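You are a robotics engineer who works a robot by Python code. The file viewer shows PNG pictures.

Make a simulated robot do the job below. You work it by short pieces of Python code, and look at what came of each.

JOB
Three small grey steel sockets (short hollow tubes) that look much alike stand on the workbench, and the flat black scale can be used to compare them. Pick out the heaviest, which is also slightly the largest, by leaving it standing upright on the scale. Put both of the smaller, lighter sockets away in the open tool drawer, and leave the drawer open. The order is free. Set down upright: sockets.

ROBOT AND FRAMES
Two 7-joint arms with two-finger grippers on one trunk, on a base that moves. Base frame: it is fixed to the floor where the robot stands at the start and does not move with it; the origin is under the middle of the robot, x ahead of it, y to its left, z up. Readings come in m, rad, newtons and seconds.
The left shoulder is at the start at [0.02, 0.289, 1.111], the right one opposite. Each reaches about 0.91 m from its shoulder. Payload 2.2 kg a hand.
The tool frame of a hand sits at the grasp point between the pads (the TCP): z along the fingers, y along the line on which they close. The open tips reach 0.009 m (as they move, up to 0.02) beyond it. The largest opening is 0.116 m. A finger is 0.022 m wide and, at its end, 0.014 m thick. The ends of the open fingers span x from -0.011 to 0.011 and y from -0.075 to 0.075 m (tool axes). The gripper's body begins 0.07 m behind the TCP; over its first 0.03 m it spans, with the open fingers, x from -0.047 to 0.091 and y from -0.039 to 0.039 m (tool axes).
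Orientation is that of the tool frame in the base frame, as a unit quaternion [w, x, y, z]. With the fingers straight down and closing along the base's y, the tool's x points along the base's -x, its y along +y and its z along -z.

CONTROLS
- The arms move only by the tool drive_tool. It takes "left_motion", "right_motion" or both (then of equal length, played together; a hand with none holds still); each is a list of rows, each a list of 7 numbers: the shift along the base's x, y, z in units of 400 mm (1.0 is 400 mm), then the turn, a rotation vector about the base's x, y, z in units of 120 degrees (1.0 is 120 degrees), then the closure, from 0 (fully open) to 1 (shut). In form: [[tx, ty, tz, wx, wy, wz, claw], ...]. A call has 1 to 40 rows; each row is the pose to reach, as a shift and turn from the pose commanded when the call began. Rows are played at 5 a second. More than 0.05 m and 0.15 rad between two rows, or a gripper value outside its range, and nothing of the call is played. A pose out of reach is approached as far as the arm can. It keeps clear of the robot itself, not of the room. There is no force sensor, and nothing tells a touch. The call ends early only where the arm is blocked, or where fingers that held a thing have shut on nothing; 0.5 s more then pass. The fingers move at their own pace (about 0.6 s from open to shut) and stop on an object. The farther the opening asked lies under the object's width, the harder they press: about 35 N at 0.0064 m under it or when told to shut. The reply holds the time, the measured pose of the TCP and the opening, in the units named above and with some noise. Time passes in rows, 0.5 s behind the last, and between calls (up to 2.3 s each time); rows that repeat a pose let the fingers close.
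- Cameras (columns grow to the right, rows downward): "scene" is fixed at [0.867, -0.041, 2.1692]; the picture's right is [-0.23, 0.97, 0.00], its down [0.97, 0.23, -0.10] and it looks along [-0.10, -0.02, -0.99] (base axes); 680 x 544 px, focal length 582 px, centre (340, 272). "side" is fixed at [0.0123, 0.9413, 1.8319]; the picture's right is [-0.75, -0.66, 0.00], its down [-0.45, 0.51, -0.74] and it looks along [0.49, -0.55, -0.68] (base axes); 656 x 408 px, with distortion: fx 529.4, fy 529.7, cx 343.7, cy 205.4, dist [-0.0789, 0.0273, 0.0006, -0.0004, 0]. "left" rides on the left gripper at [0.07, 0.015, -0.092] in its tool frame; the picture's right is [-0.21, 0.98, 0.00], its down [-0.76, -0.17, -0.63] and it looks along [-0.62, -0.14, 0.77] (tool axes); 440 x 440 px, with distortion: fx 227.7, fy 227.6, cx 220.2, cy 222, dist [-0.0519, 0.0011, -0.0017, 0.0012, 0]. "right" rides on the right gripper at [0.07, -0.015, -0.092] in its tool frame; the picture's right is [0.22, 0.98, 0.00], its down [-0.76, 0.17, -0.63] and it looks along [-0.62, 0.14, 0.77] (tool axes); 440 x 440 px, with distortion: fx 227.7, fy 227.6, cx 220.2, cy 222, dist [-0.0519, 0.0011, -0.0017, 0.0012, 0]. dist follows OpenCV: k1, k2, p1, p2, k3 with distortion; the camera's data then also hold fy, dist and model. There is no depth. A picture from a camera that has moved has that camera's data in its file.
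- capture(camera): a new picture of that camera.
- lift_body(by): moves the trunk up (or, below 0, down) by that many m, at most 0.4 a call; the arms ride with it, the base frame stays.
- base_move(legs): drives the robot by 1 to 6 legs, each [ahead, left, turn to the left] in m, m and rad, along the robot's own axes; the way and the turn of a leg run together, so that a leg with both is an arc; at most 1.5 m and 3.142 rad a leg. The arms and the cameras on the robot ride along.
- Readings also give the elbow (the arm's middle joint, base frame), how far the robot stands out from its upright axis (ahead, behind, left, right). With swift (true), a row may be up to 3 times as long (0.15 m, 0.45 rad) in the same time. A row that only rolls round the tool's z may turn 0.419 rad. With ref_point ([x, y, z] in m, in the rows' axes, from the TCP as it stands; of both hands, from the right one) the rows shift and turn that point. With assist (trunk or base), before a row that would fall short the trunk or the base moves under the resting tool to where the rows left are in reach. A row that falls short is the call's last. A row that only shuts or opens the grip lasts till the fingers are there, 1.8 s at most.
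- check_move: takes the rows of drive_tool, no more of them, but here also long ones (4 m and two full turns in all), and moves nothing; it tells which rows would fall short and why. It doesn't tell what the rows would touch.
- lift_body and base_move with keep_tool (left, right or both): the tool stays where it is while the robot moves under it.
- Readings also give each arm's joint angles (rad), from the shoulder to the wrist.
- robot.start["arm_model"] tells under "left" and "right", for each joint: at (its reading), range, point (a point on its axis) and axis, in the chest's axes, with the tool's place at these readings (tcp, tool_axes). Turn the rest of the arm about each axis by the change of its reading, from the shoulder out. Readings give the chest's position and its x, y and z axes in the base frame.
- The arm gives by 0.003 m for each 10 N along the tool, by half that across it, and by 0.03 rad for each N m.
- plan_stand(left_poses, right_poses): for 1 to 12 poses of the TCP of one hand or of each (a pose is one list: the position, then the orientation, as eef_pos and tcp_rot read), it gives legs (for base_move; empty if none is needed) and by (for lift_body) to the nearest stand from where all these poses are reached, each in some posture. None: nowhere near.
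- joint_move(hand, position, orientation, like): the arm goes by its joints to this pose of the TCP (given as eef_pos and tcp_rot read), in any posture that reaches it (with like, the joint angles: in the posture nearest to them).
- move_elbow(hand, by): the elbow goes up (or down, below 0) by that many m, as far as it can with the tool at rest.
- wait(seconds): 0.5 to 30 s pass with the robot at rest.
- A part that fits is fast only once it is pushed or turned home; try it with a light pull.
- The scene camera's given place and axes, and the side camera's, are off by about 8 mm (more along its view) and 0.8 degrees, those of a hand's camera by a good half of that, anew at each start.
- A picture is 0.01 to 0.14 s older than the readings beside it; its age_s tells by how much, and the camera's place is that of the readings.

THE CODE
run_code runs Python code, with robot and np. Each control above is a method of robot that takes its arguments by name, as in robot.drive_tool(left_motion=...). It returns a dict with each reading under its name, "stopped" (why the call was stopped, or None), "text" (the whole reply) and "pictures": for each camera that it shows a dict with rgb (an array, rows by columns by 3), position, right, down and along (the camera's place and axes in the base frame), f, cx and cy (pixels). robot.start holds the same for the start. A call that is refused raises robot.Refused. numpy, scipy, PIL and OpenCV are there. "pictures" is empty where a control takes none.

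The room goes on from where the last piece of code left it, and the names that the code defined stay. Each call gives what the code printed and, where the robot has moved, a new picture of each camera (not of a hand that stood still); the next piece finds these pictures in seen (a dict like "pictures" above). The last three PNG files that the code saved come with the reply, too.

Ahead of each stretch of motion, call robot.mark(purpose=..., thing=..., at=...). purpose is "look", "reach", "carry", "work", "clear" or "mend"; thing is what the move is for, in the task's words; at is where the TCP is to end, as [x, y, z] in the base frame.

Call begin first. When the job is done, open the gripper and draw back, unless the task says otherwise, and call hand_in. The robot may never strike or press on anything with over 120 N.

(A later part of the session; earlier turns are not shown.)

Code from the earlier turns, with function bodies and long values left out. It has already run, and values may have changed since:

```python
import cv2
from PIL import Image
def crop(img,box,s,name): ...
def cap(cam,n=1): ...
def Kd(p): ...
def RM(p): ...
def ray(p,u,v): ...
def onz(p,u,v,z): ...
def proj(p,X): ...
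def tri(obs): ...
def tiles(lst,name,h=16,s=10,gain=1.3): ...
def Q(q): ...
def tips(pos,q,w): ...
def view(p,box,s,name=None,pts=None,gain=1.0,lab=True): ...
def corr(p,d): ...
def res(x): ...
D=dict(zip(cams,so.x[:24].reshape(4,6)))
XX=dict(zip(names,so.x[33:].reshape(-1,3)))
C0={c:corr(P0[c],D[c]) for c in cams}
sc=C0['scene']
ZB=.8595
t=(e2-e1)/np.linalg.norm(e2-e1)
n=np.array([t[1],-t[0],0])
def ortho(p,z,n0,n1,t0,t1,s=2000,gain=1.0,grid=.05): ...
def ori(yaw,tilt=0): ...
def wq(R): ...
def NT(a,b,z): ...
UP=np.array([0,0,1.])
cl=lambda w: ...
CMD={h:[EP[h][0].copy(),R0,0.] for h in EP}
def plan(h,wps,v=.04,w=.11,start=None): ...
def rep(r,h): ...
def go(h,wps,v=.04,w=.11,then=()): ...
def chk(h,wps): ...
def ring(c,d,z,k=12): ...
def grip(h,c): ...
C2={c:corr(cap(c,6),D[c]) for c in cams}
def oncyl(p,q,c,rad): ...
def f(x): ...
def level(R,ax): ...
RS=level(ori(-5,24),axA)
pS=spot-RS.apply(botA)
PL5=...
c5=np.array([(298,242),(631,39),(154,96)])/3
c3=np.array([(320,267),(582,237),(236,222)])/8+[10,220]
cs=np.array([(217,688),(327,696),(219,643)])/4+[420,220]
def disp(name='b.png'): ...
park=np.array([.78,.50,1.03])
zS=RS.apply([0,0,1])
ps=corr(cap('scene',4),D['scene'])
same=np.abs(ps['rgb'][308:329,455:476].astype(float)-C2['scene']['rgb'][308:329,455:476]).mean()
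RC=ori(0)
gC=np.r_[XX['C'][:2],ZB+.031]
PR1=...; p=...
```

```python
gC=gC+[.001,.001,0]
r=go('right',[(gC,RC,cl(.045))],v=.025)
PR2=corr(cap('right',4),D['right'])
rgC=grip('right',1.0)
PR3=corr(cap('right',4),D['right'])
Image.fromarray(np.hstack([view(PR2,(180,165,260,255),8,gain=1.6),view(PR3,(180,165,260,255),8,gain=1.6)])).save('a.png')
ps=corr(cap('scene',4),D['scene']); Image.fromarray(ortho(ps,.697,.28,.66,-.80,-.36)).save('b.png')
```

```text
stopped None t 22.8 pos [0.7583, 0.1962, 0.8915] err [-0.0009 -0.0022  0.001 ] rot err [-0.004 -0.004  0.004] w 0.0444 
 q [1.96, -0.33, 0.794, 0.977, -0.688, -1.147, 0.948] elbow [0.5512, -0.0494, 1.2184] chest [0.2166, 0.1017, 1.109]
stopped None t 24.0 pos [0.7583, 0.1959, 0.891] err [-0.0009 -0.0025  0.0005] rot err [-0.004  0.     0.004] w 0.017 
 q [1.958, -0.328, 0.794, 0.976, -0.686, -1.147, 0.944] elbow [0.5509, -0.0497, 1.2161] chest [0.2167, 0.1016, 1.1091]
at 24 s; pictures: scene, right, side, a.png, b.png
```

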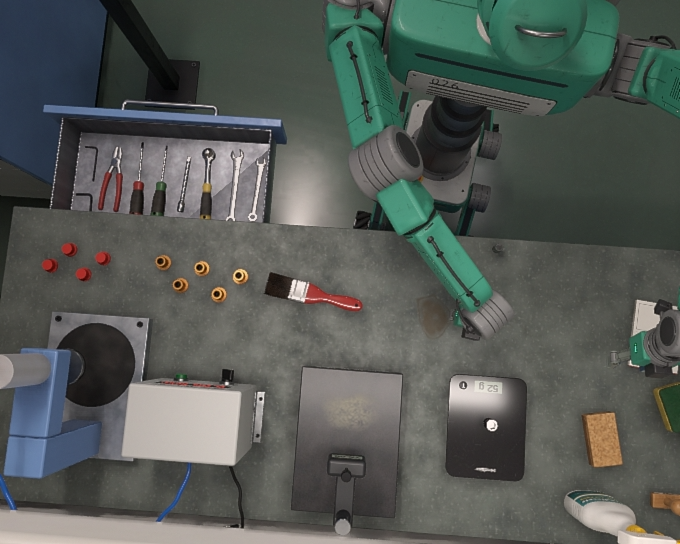

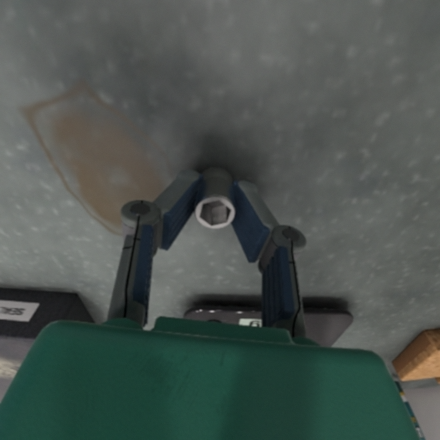

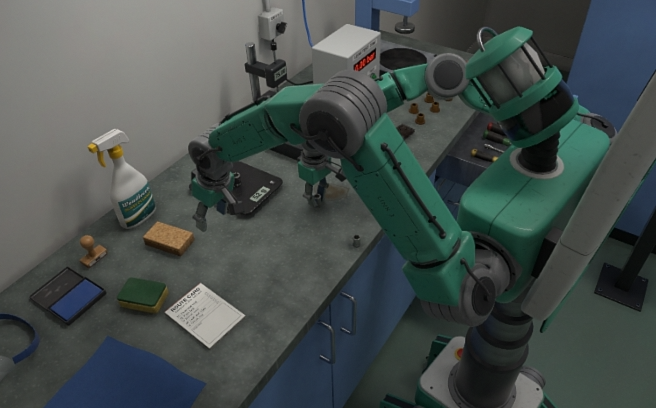

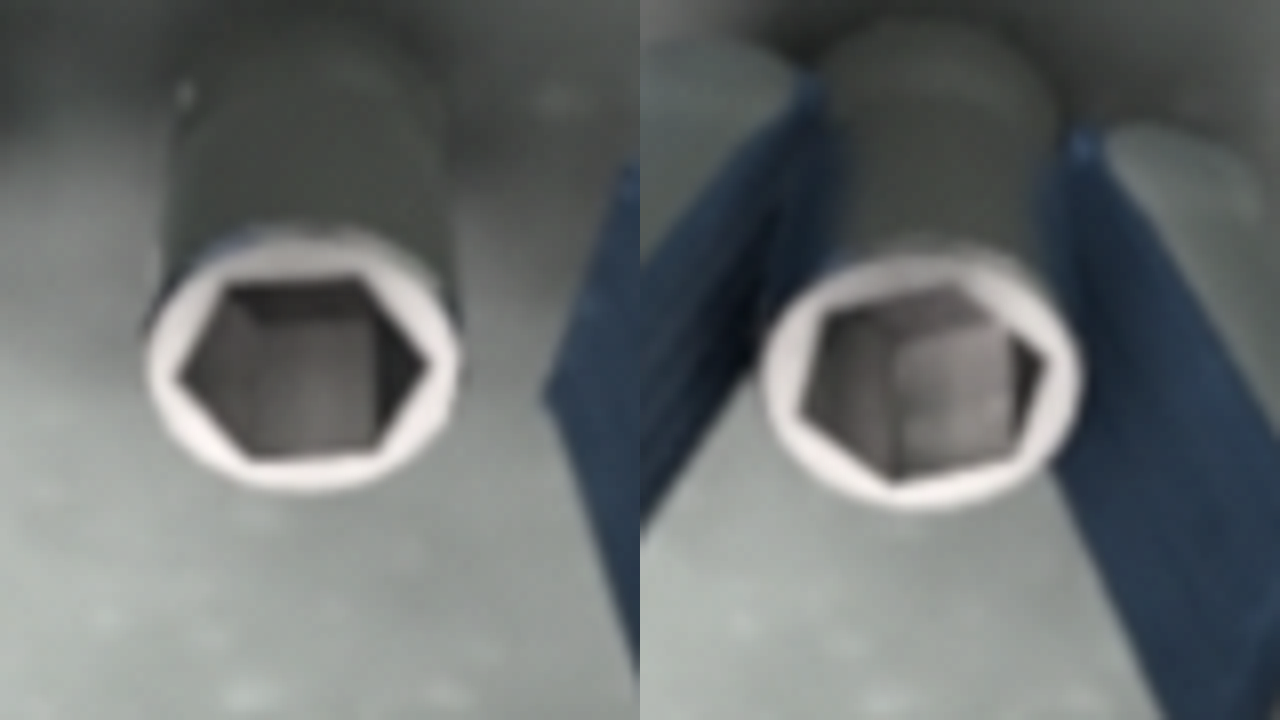

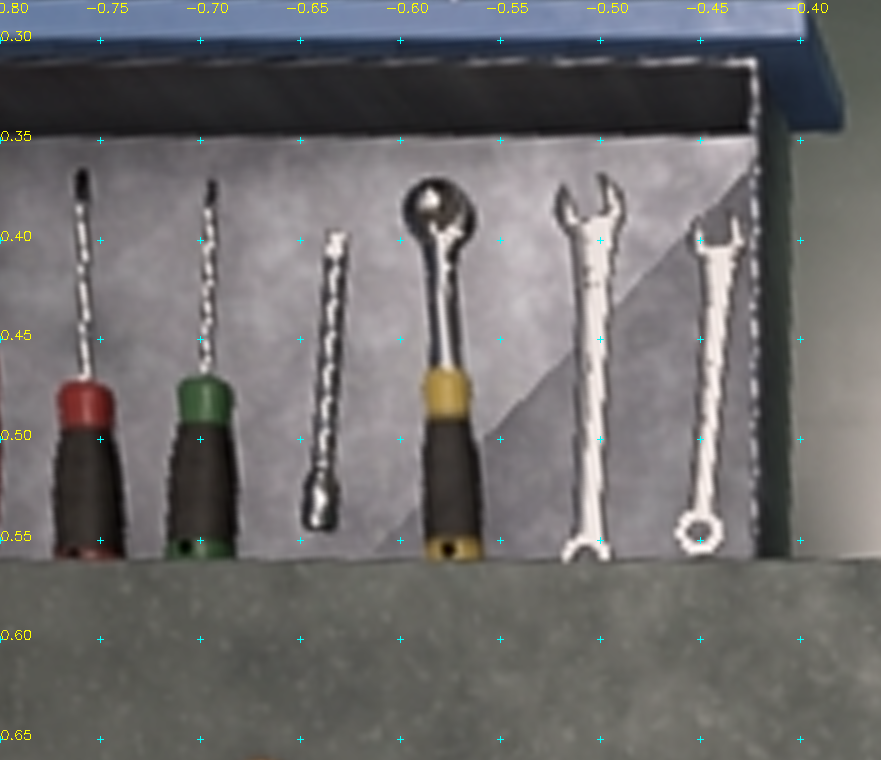

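```python
RD=ori(-81); dC=NT(.495,-.535,.697+.0315)
wps=[(gC+[0,-.002,.04],RC,1.),(np.array([.74,.12,.96]),ori(-7),1.),(NT(.635,-.22,.96),ori(-42),1.),(NT(.505,-.49,.925),ori(-77),1.),(NT(.495,-.535,.85),RD,1.),(NT(.495,-.535,.775),RD,1.)]
rows=plan('right',wps+[(dC,RD,1.)]); tx=robot.check_move(right_motion=rows)['text']; print(len(rows),tx)
if tx.startswith('every'):
    robot.mark(purpose='carry',thing='smaller socket',at=list(map(float,dC)))
    r=go('right',wps,v=.043)
    PR4=corr(cap('right',4),D['right']); view(PR4,(0,0,440,330),3,'a.png',[XX['ycol'],XX['yhole'],XX['ext'],NT(.495,-.535,.697),NT(.43,-.54,.697)],1.3)
    Image.fromarray(np.hstack([view(PR3,(180,155,260,245),8,gain=1.6),view(PR4,(180,155,260,245),8,gain=1.6)])).save('b.png')
```

```text
25 every row is in reach
stopped None t 29.5 pos [0.5715, -0.4522, 0.7751] err [-0.0022 -0.0026  0.0001] rot err [0.0013 0.0015 0.0043] w 0.017 
 q [2.445, 0.764, -0.304, 1.955, -0.956, -0.394, 1.573] elbow [0.4175, -0.4504, 1.2886] chest [0.2156, 0.0965, 1.1102]
at 29 s; pictures: scene, right, side, a.png, b.png
```

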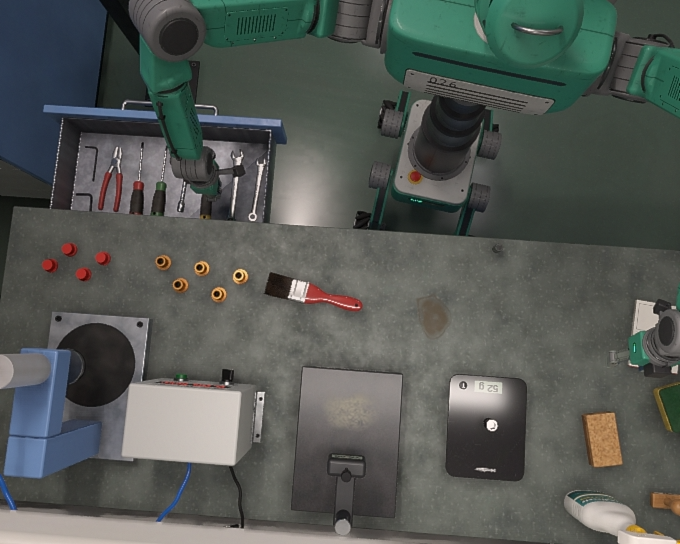

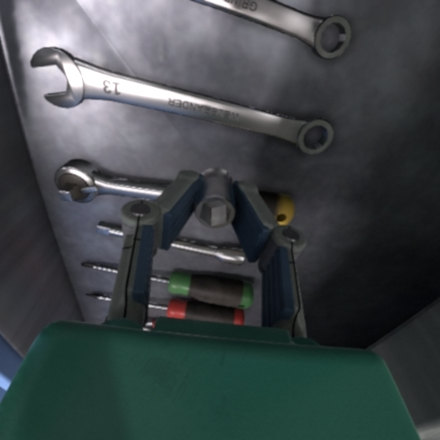

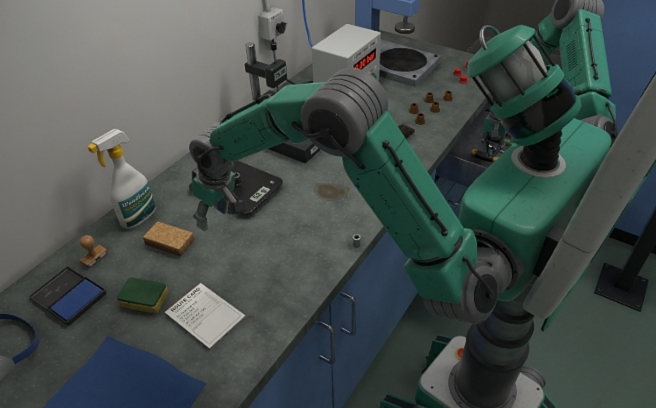

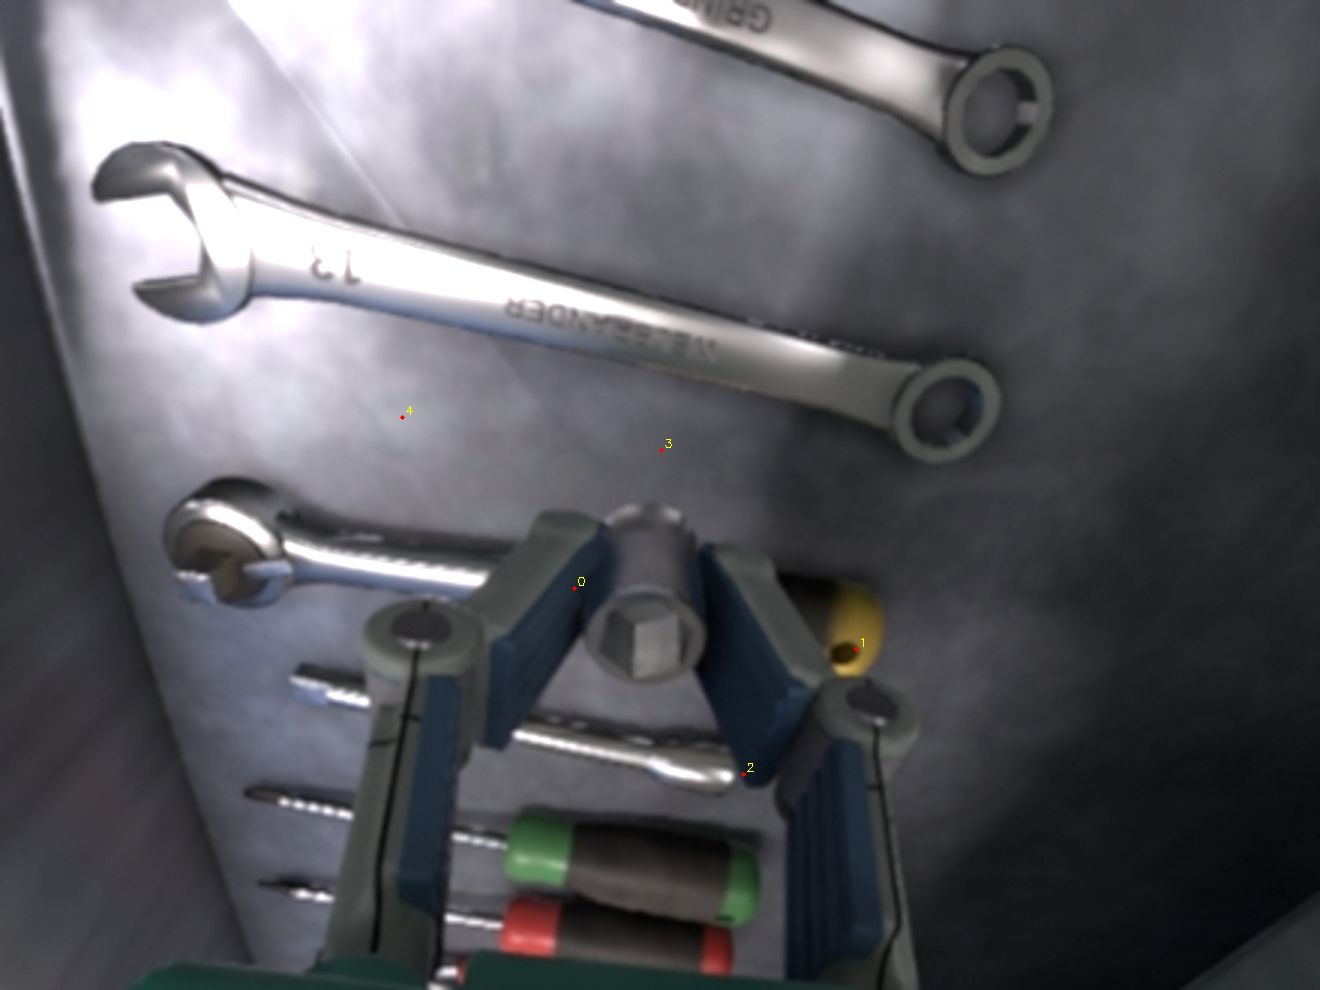

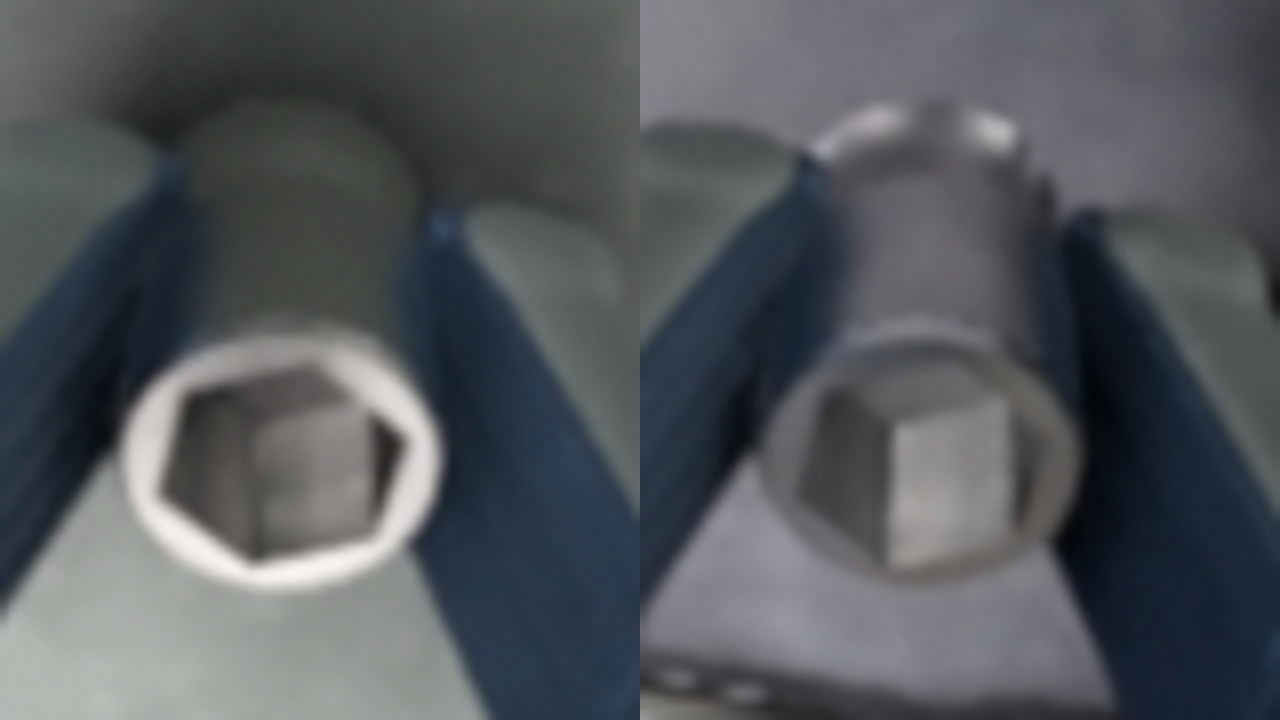

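```python
nt=lambda X: np.array([X@n,X@t,X[2]])
G={'ring':[(PR4,1000/3,113/3),(sc,252.6,216.9)],
'jaw1':[(PR4,95/3,195/3),(sc,150+632/7,105+310/7),(C0['right'],345/6,50+210/6)],
'jaw2':[(PR4,134/3,290/3),(sc,150+578/7,105+320/7),(C0['right'],293/6,50+220/6)],
'hole':[(PR4,844/3,653/3),(sc,204.1,217),(C0['right'],52.8,174)],
'gtip':[(PR4,246/3,793/3),(sc,150+117/7,105+284/7)]}
for k,o in G.items():
    X,e=tri(o); print(k,nt(X),e)
for z in (.688,.692,.696,.700,.704):
    a=onz(sc,150+826/7,105+320/7,z); b=onz(sc,150+285/7,105+775/7,z); d=(b-a)/np.linalg.norm(b-a)
    print(z,'diag',np.array([np.cross(d,onz(PR4,u/3,v/3,z)-a)[2] for u,v in [(232,3),(405,225),(550,420)]]),'wall',np.array([onz(PR4,u/3,v/3,z)@n for u,v in [(0,125),(80,420),(255,955)]]),round(onz(sc,150+600/7,105+256/7,z)@n,4),
     'len',np.array([np.linalg.norm(onz(*G['ring'][i],z+.002)-onz(*G['jaw1'][i],z)) for i in (0,1)]))
Image.fromarray(np.hstack([ortho(PR4,.697,.33,.60,-.66,-.40,gain=1.2),ortho(sc,.697,.33,.60,-.66,-.40)])).save('a.png')
view(C2['right'],(0,40,50,90),12,'b.png',[tri(G['ring'])[0]],1.6);
```

```text
ring [ 0.5456 -0.4514  0.6961] [0.0007, 0.0007]
jaw1 [ 0.367  -0.5002  0.6992] [0.0029, 0.0016, 0.0014]
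jaw2 [ 0.371  -0.5197  0.6981] [0.0021, 0.0016, 0.001]
hole [ 0.5573 -0.5727  0.7152] [0.002, 0.0009, 0.0011]
gtip [ 0.3708 -0.6927  0.7025] [0.0004, 0.0004]
0.688 diag [-0.0059 -0.0049 -0.0052] wall [0.3387 0.3397 0.3407] 0.3437 len [0.1981 0.1867]
0.692 diag [-0.006  -0.0051 -0.0053] wall [0.3419 0.3428 0.3438] 0.345 len [0.1937 0.1862]
0.696 diag [-0.0061 -0.0052 -0.0054] wall [0.345  0.346  0.3469] 0.3464 len [0.1892 0.1857]
0.7 diag [-0.0062 -0.0053 -0.0055] wall [0.3482 0.3491 0.3501] 0.3478 len [0.1847 0.1852]
0.704 diag [-0.0063 -0.0054 -0.0056] wall [0.3514 0.3523 0.3532] 0.3491 len [0.1803 0.1847]
at 29 s; pictures: a.png, b.png
```

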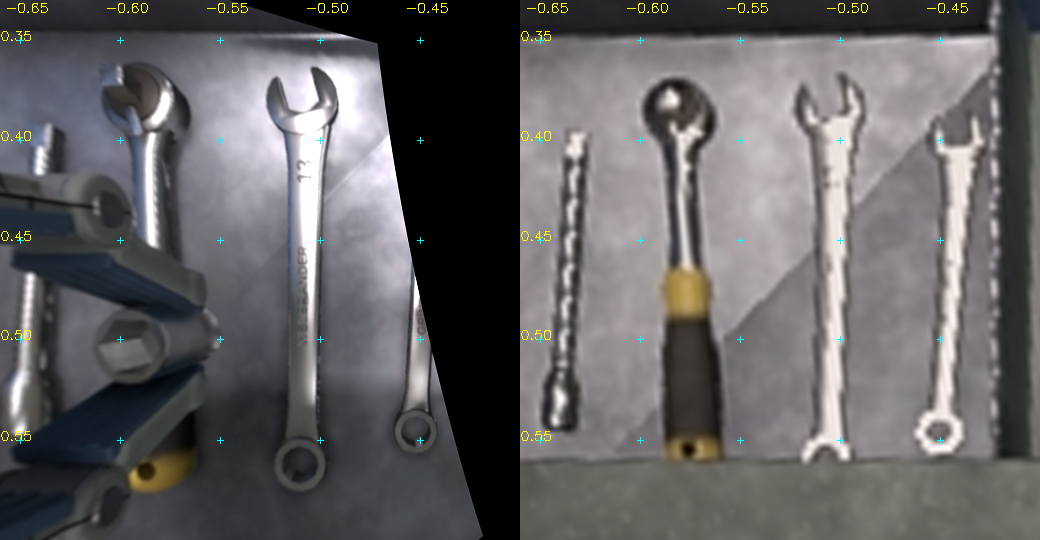

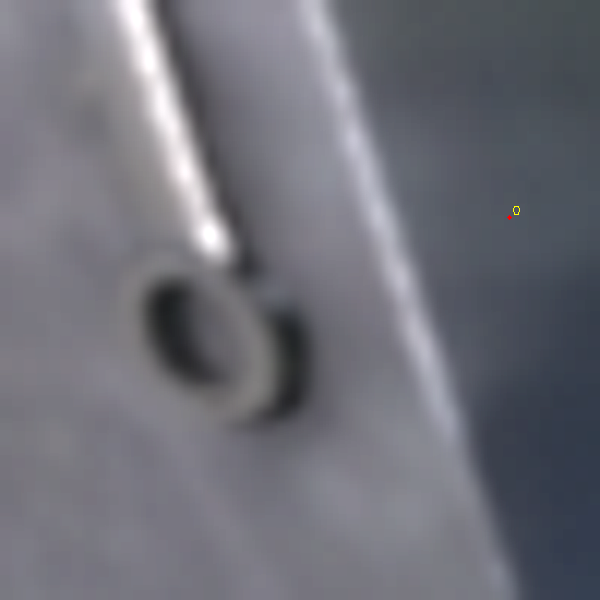

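```python
X,e=tri([(PR4,946/3,410/3),(C2['right'],202/12,40+335/12)]); print(nt(X),e)
r=go('right',[(NT(.495,-.535,.735),RD,1.)],v=.022)
PR5=corr(cap('right',4),D['right'])
from scipy.ndimage import gaussian_filter as gf
def samp(p,X):
    uv=proj(p,X.reshape(-1,3)).reshape(*X.shape[:2],2).astype(np.float32)-.5
    g=cv2.remap(p['rgb'].mean(2).astype(np.float32),uv[...,0],uv[...,1],cv2.INTER_CUBIC); g=np.log(np.maximum(g,0)+5); return gf(g,1.2)-gf(g,7)
def zfit(p1,p2,box,zs):
    U,V=np.meshgrid(np.arange(box[0],box[2])+.5,np.arange(box[1],box[3])+.5); K,d=Kd(p2)
    x=cv2.undistortPoints(np.stack([U,V],-1).reshape(-1,1,2),K,d)[:,0]; R=np.c_[x,np.ones(len(x))]@RM(p2); o=p2['position']; out=[]
    for z in zs:
        X=(o+R*((z-o[2])/R[:,2:])).reshape(*U.shape,3); out.append(np.corrcoef(samp(p1,X).ravel(),samp(p2,X).ravel())[0,1])
    i=np.argmax(out); return round(float(zs[i]),4),round(float(out[i]),2)
for b in [(20,80,110,190),(330,60,430,160),(310,170,420,270),(10,190,100,280)]: print('bench',b,zfit(PR1,PR2,b,np.arange(.845,.875,.0005)))
for b in [(50,5,130,45),(10,150,110,185),(300,75,380,115),(300,195,390,235),(385,60,435,200),(20,60,130,130),(325,130,385,200)]: print('drawer',b,zfit(PR4,PR5,b,np.arange(.678,.712,.0005)))
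view(PR5,(0,0,440,330),3,'a.png',None,1.3);
```

```text
[ 0.5617 -0.5097  0.6974] [0.0003, 0.0003]
stopped None t 30.6 pos [0.5724, -0.4512, 0.7356] err [-0.0013 -0.0016  0.0006] rot err [0.0013 0.0015 0.0043] w 0.017 
 q [2.295, 0.757, -0.255, 1.906, -0.958, -0.311, 1.592] elbow [0.4464, -0.4453, 1.2595] chest [0.2156, 0.0964, 1.1102]
bench (20, 80, 110, 190) (0.8505, 0.96)
bench (330, 60, 430, 160) (0.8625, 0.74)
bench (310, 170, 420, 270) (0.86, 0.21)
bench (10, 190, 100, 280) (0.853, 0.19)
drawer (50, 5, 130, 45) (0.699, 0.58)
drawer (10, 150, 110, 185) (0.693, 0.96)
drawer (300, 75, 380, 115) (0.698, 0.75)
drawer (300, 195, 390, 235) (0.697, 0.94)
drawer (385, 60, 435, 200) (0.696, 0.81)
drawer (20, 60, 130, 130) (0.6985, 0.89)
drawer (325, 130, 385, 200) (0.689, 0.54)
at 31 s; pictures: scene, right, side, a.png
```

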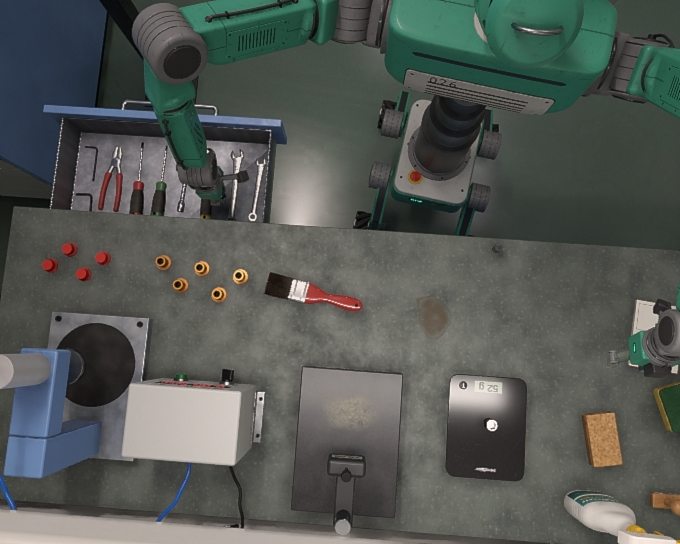

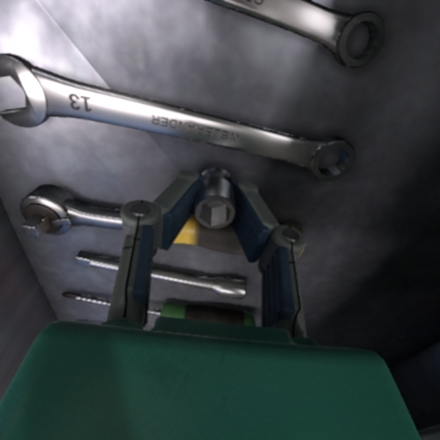

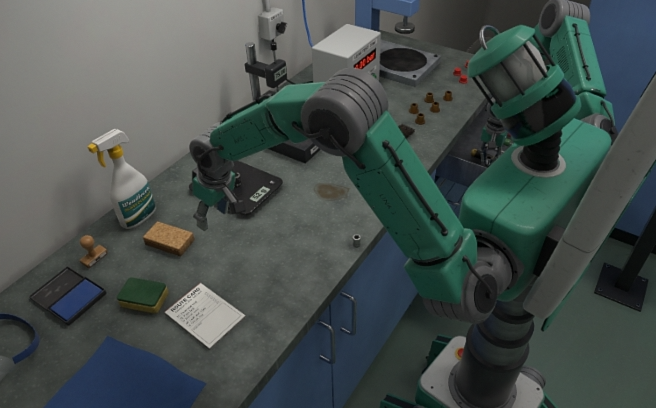

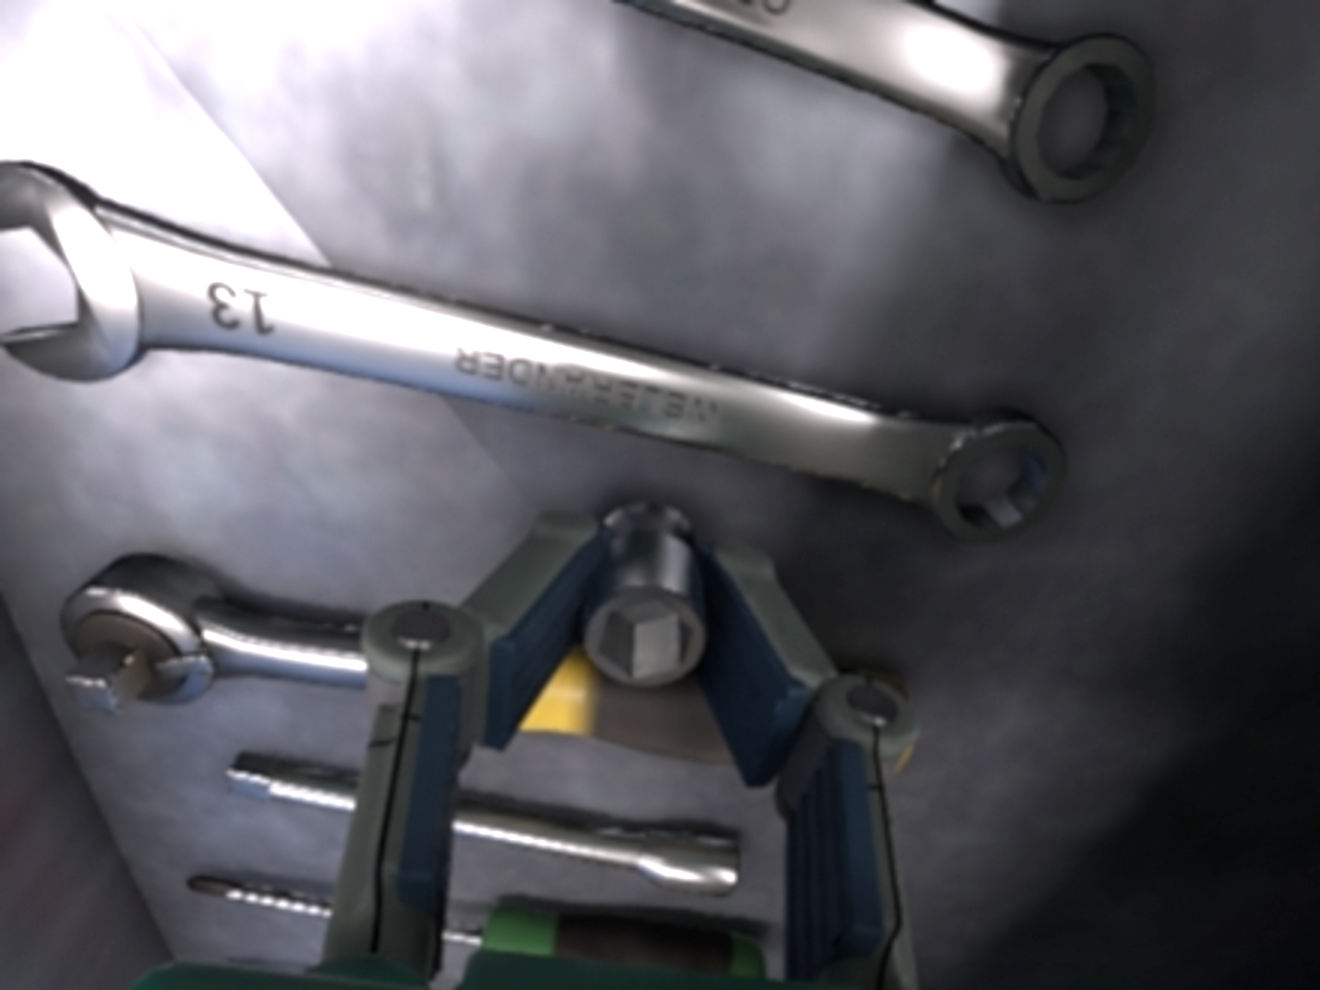

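```python
from scipy.optimize import minimize
def zfit2(p1,p2,boxes,z0):
    K,d=Kd(p2); L=[]; o=p2['position']
    for box in boxes:
        U,V=np.meshgrid(np.arange(box[0],box[2])+.5,np.arange(box[1],box[3])+.5)
        x=cv2.undistortPoints(np.stack([U,V],-1).reshape(-1,1,2),K,d)[:,0]; R=np.c_[x,np.ones(len(x))]@RM(p2)
        L.append((R,U.shape,samp(p2,(o+R).reshape(*U.shape,3)).ravel()))
    def cc(x): return [np.corrcoef(samp(p1,(o+R*((z0+x[0]/1e3-o[2])/R[:,2:])+[x[1]/1e3,x[2]/1e3,0]).reshape(*s,3)).ravel(),b)[0,1] for R,s,b in L]
    m=minimize(lambda x:-np.mean(cc(x)),[0,0,0],method='Nelder-Mead',options=dict(initial_simplex=[[0,0,0],[-3,0,0],[0,1,0],[0,0,1]],xatol=.05,fatol=1e-4)); return z0+m.x[0]/1e3,m.x[1:],np.array(cc(m.x))
print(zfit2(PR1,PR2,[(20,80,110,190),(330,60,430,160)],.858))
print(zfit2(PR4,PR5,[(10,135,120,180),(360,130,410,200)],.693))
print(zfit2(PR4,PR5,[(110,20,200,80),(365,80,430,160),(10,135,120,180),(320,190,390,270)],.693))
pairs=[((335,263),(241,307)),((946,410),(1000,482)),((1000,113),(1088,119)),((200,277),(79,322))]
for z in (.694,.698,.702):
    a=np.array([onz(PR4,p[0][0]/3,p[0][1]/3,z) for p in pairs]); b=np.array([onz(PR5,p[1][0]/3,p[1][1]/3,z) for p in pairs]); print(z,np.linalg.norm(a-a.mean(0))/np.linalg.norm(b-b.mean(0)))
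print(PR4['position'],PR5['position'])
print('ring thickness',onz(PR5,1016/3,524/3,.698),[onz(PR5,1003/3,497/3,z) for z in (.692,.69,.688)])
```

```text
(np.float64(0.8576124295104388), array([ 1.078 , -1.1507]), array([0.9775, 0.9542]))
(np.float64(0.6978263181575235), array([ 0.1565, -0.6814]), array([0.9267, 0.9041]))
(np.float64(0.6971383921204649), array([ 0.3675, -0.4223]), array([0.9457, 0.83  , 0.9253, 0.8688]))
0.694 0.9833702306670103
0.698 0.9900348935259703
0.702 0.9971214457896312
[ 0.5491 -0.3878  0.8665] [ 0.55   -0.3857  0.8284]
ring thickness [ 0.6451 -0.4199  0.698 ] [array([ 0.6425, -0.4173,  0.692 ]), array([ 0.6439, -0.4178,  0.69  ]), array([ 0.6452, -0.4182,  0.688 ])]
at 31 s; pictures: none, as the robot has not moved
```

```python
r=go('right',[(NT(.495,-.535,.7212),RD,1.)],v=.009)
PR6=corr(cap('right',4),D['right']); print(PR6['position'])
Image.fromarray(np.hstack([view(PR5,(175,145,255,245),8,gain=1.8),view(PR6,(175,145,255,245),8,gain=1.8)])).save('b.png')
print(zfit2(PR4,PR6,[(10,145,120,190),(380,130,430,200),(110,20,200,80),(320,200,390,270)],.693))
print(zfit2(PR5,PR6,[(10,145,120,190),(380,130,430,200),(110,20,200,80),(320,200,390,270)],.693))
```

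```text
stopped None t 31.6 pos [0.5732, -0.4516, 0.7249] err [-0.0005 -0.002   0.0037] rot err [-0.0015  0.0013  0.0043] w 0.0167 
 q [2.25, 0.756, -0.239, 1.887, -0.956, -0.29, 1.592] elbow [0.4518, -0.4448, 1.2499] chest [0.2142, 0.098, 1.1112]
[ 0.5506 -0.3854  0.8167]
(np.float64(0.6945259188210261), array([ 0.3336, -0.9571]), array([0.9282, 0.8731, 0.9099, 0.9488]))
(np.float64(0.6866714967301136), array([-0.0319, -0.525 ]), array([0.9882, 0.9774, 0.9484, 0.9831]))
at 32 s; pictures: scene, right, side, b.png
```

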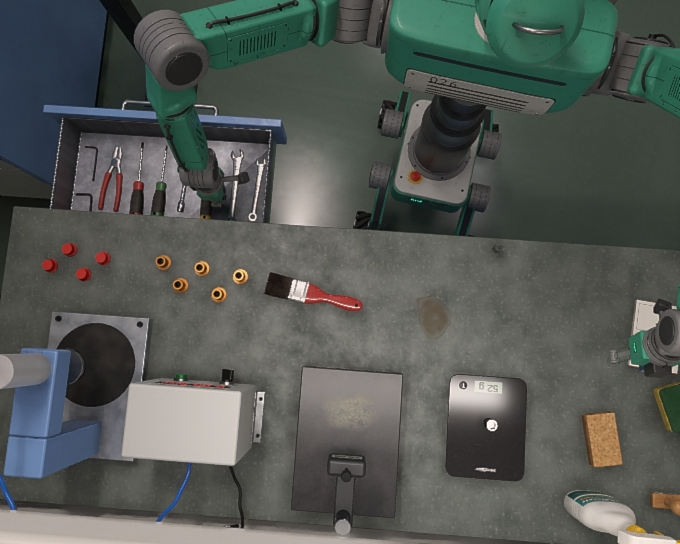

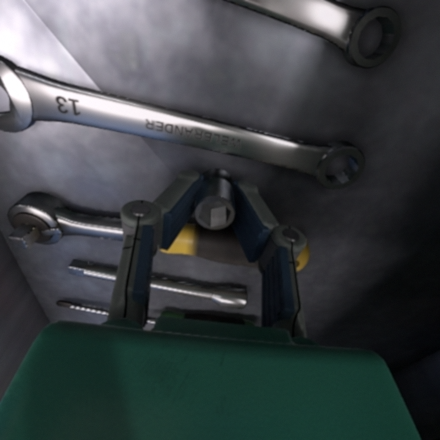

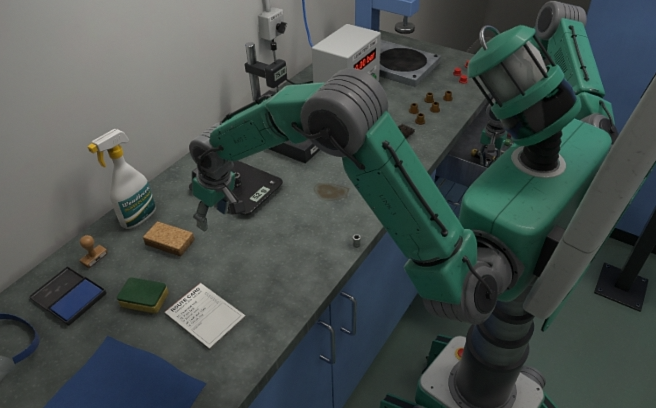

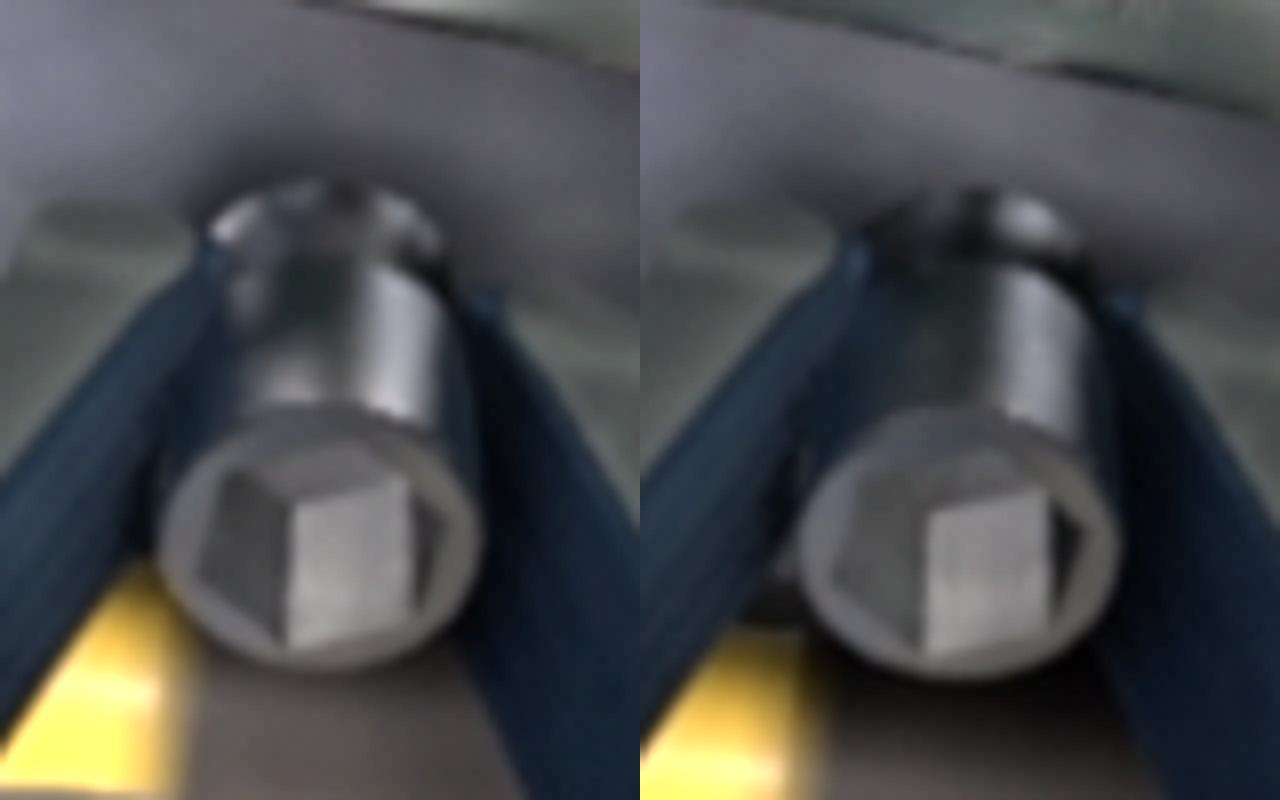

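```python
robot.mark(purpose='clear',thing='smaller socket',at=list(map(float,NT(.495,-.535,.86))))
row=[0,0,.0025/.4,0,0,0,cl(.044)]
r=robot.drive_tool(right_motion=[row,row]); CMD['right'][0]=CMD['right'][0]+.0025*UP; CMD['right'][2]=cl(.044); rep(r,'right')
PR7=corr(cap('right',3),D['right']); view(PR7,(140,130,300,270),6,'b.png',None,1.7)
RB=ori(10); gB=np.r_[XX['B'][:2],ZB+.029]+[.001,.001,0]
if r['right_grip_width']>.038:
    wps=[(NT(.495,-.535,.85),RD,cl(.044)),(NT(.505,-.49,.925),ori(-77),cl(.046)),(NT(.60,-.2,.96),ori(-38),cl(.055)),(gB+[0,-.05,.07],ori(7),cl(.055)),(gB+.04*UP,RB,cl(.055))]
    tx=robot.check_move(right_motion=plan('right',wps+[(gB,RB,.6)]))['text']; print(tx)
    if tx.startswith('every'):
        robot.mark(purpose='reach',thing='smallest socket',at=list(map(float,gB)))
        r=go('right',wps,v=.043)
        PR8=p=corr(cap('right',4),D['right']); u,v=proj(p,XX['B'])[0].astype(int); print(u,v)
        view(p,(u-45,v-55,u+45,v+35),10,'a.png',np.r_[ring(XX['B'],.018,XX['B'][2]),ring(XX['B'],.018,ZB)],1.4,False)
        view(cap('scene',4),(150,105,300,235),7,'c.png')
```

```text
stopped None t 32.5 pos [0.5735, -0.4517, 0.7231] err [-0.0002 -0.0021 -0.0006] rot err [-0.0015  0.0013  0.0043] w 0.0425 
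 q [2.25, 0.754, -0.241, 1.887, -0.956, -0.288, 1.592] elbow [0.4565, -0.445, 1.2524] chest [0.2168, 0.0974, 1.1098]
every row is in reach
stopped None t 38.4 pos [0.5858, 0.2376, 0.9299] err [-0.0001 -0.0013  0.0014] rot err [-0.0002  0.002  -0.0003] w 0.0536 
 q [2.213, -0.309, 1.035, 1.52, -0.785, -1.004, 1.237] elbow [0.5096, -0.056, 1.3005] chest [0.2166, 0.1017, 1.1094]
218 172
at 38 s; pictures: scene, right, side, b.png, a.png, c.png
```

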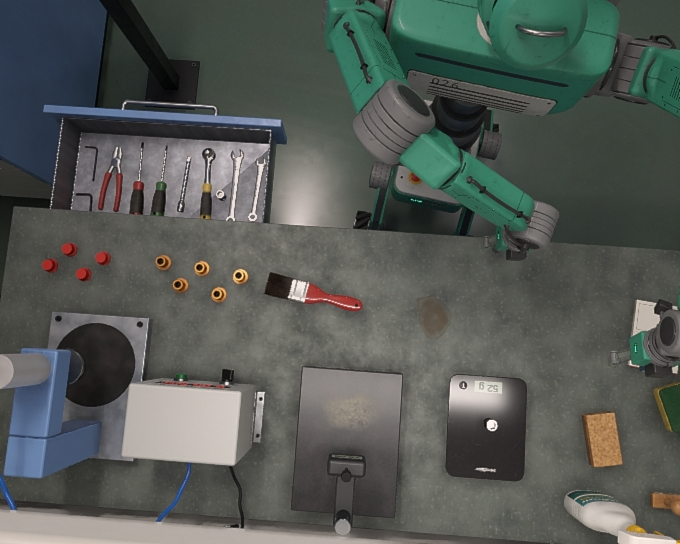

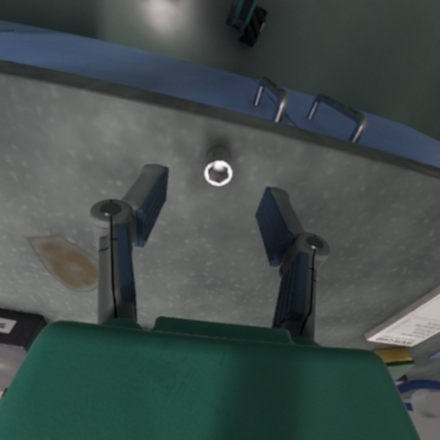

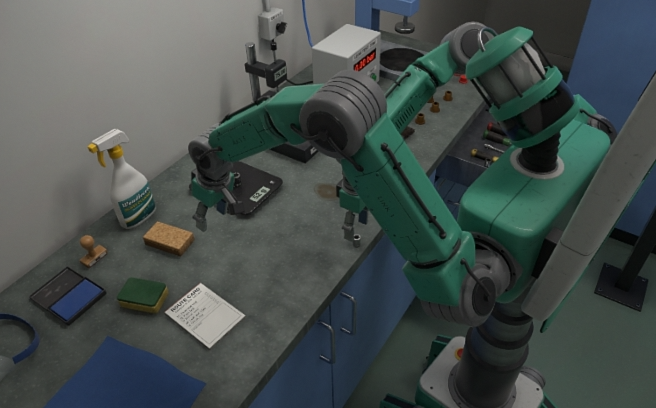

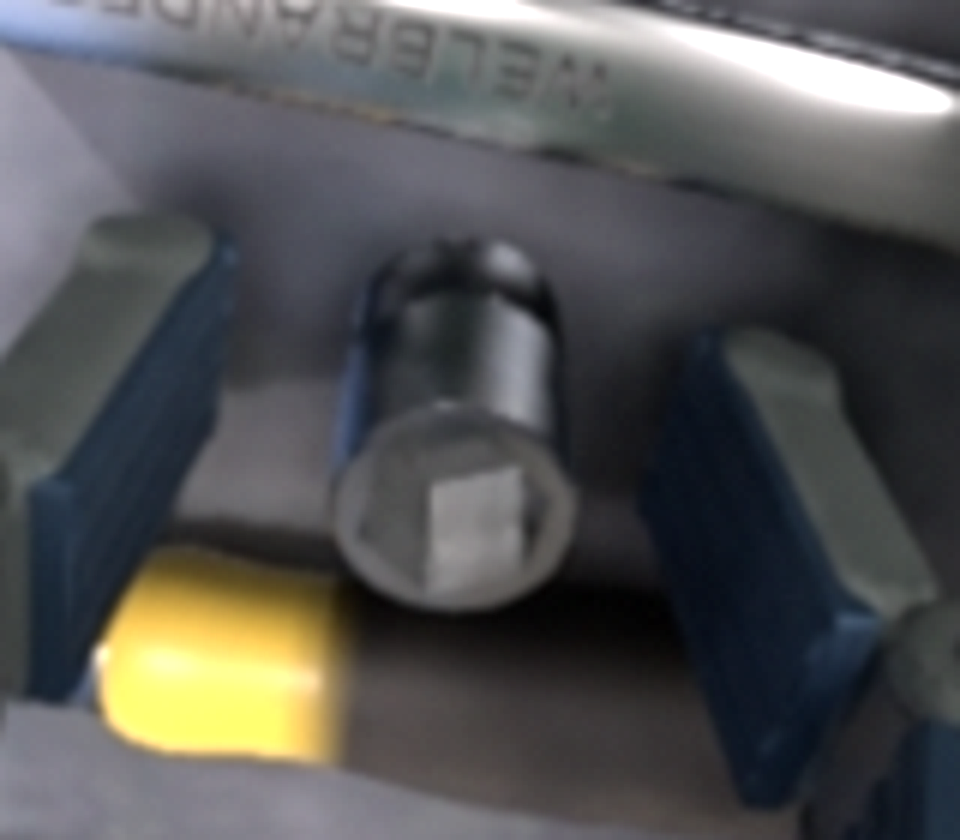

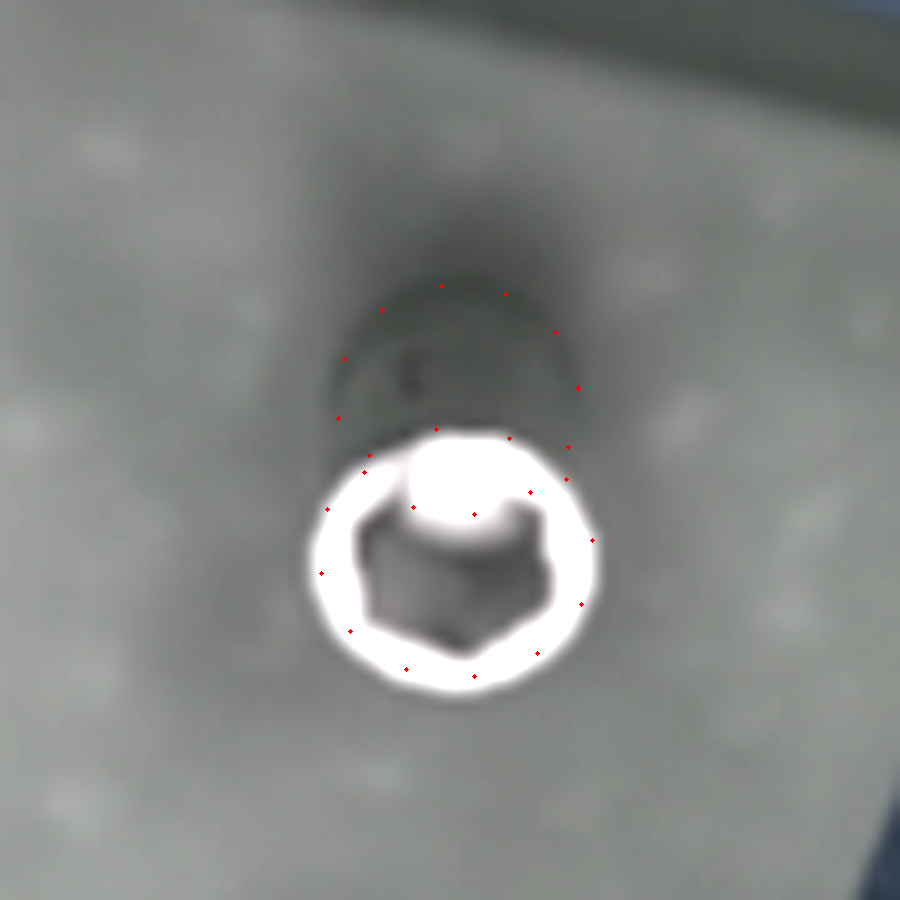

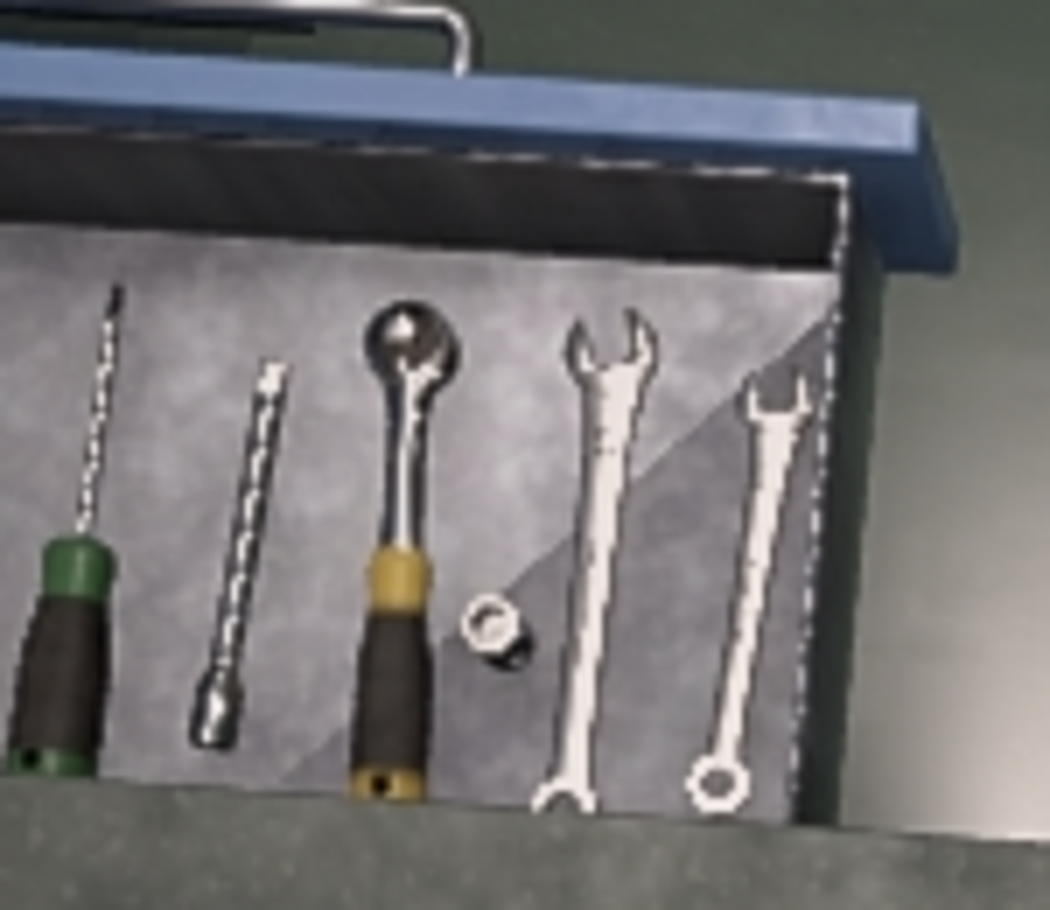

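```python
gB=gB+[0,-.0005,-.0005]
r=go('right',[(gB,RB,cl(.043))],v=.025)
PR9=corr(cap('right',4),D['right'])
rgB=grip('right',1.0)
PR10=corr(cap('right',4),D['right'])
Image.fromarray(np.hstack([view(PR9,(180,160,260,250),8,gain=1.4),view(PR10,(180,160,260,250),8,gain=1.4)])).save('a.png')
print(nt(onz(sc,150+490/7,105+622/7,.723)))
```

```text
stopped None t 39.6 pos [0.5861, 0.2362, 0.8888] err [ 0.0002 -0.0022  0.0008] rot err [-0.0023  0.0038 -0.0003] w 0.0424 
 q [2.121, -0.321, 1.012, 1.525, -0.885, -0.967, 1.295] elbow [0.5298, -0.0522, 1.272] chest [0.2174, 0.1018, 1.1104]
stopped None t 40.8 pos [0.5858, 0.2358, 0.8887] err [-0.0001 -0.0026  0.0007] rot err [-0.0042  0.0016 -0.0043] w 0.0141 
 q [2.124, -0.321, 1.011, 1.527, -0.885, -0.963, 1.297] elbow [0.5256, -0.0508, 1.2746] chest [0.2173, 0.102, 1.1104]
[ 0.4964 -0.5348  0.723 ]
at 41 s; pictures: scene, right, side, a.png
```

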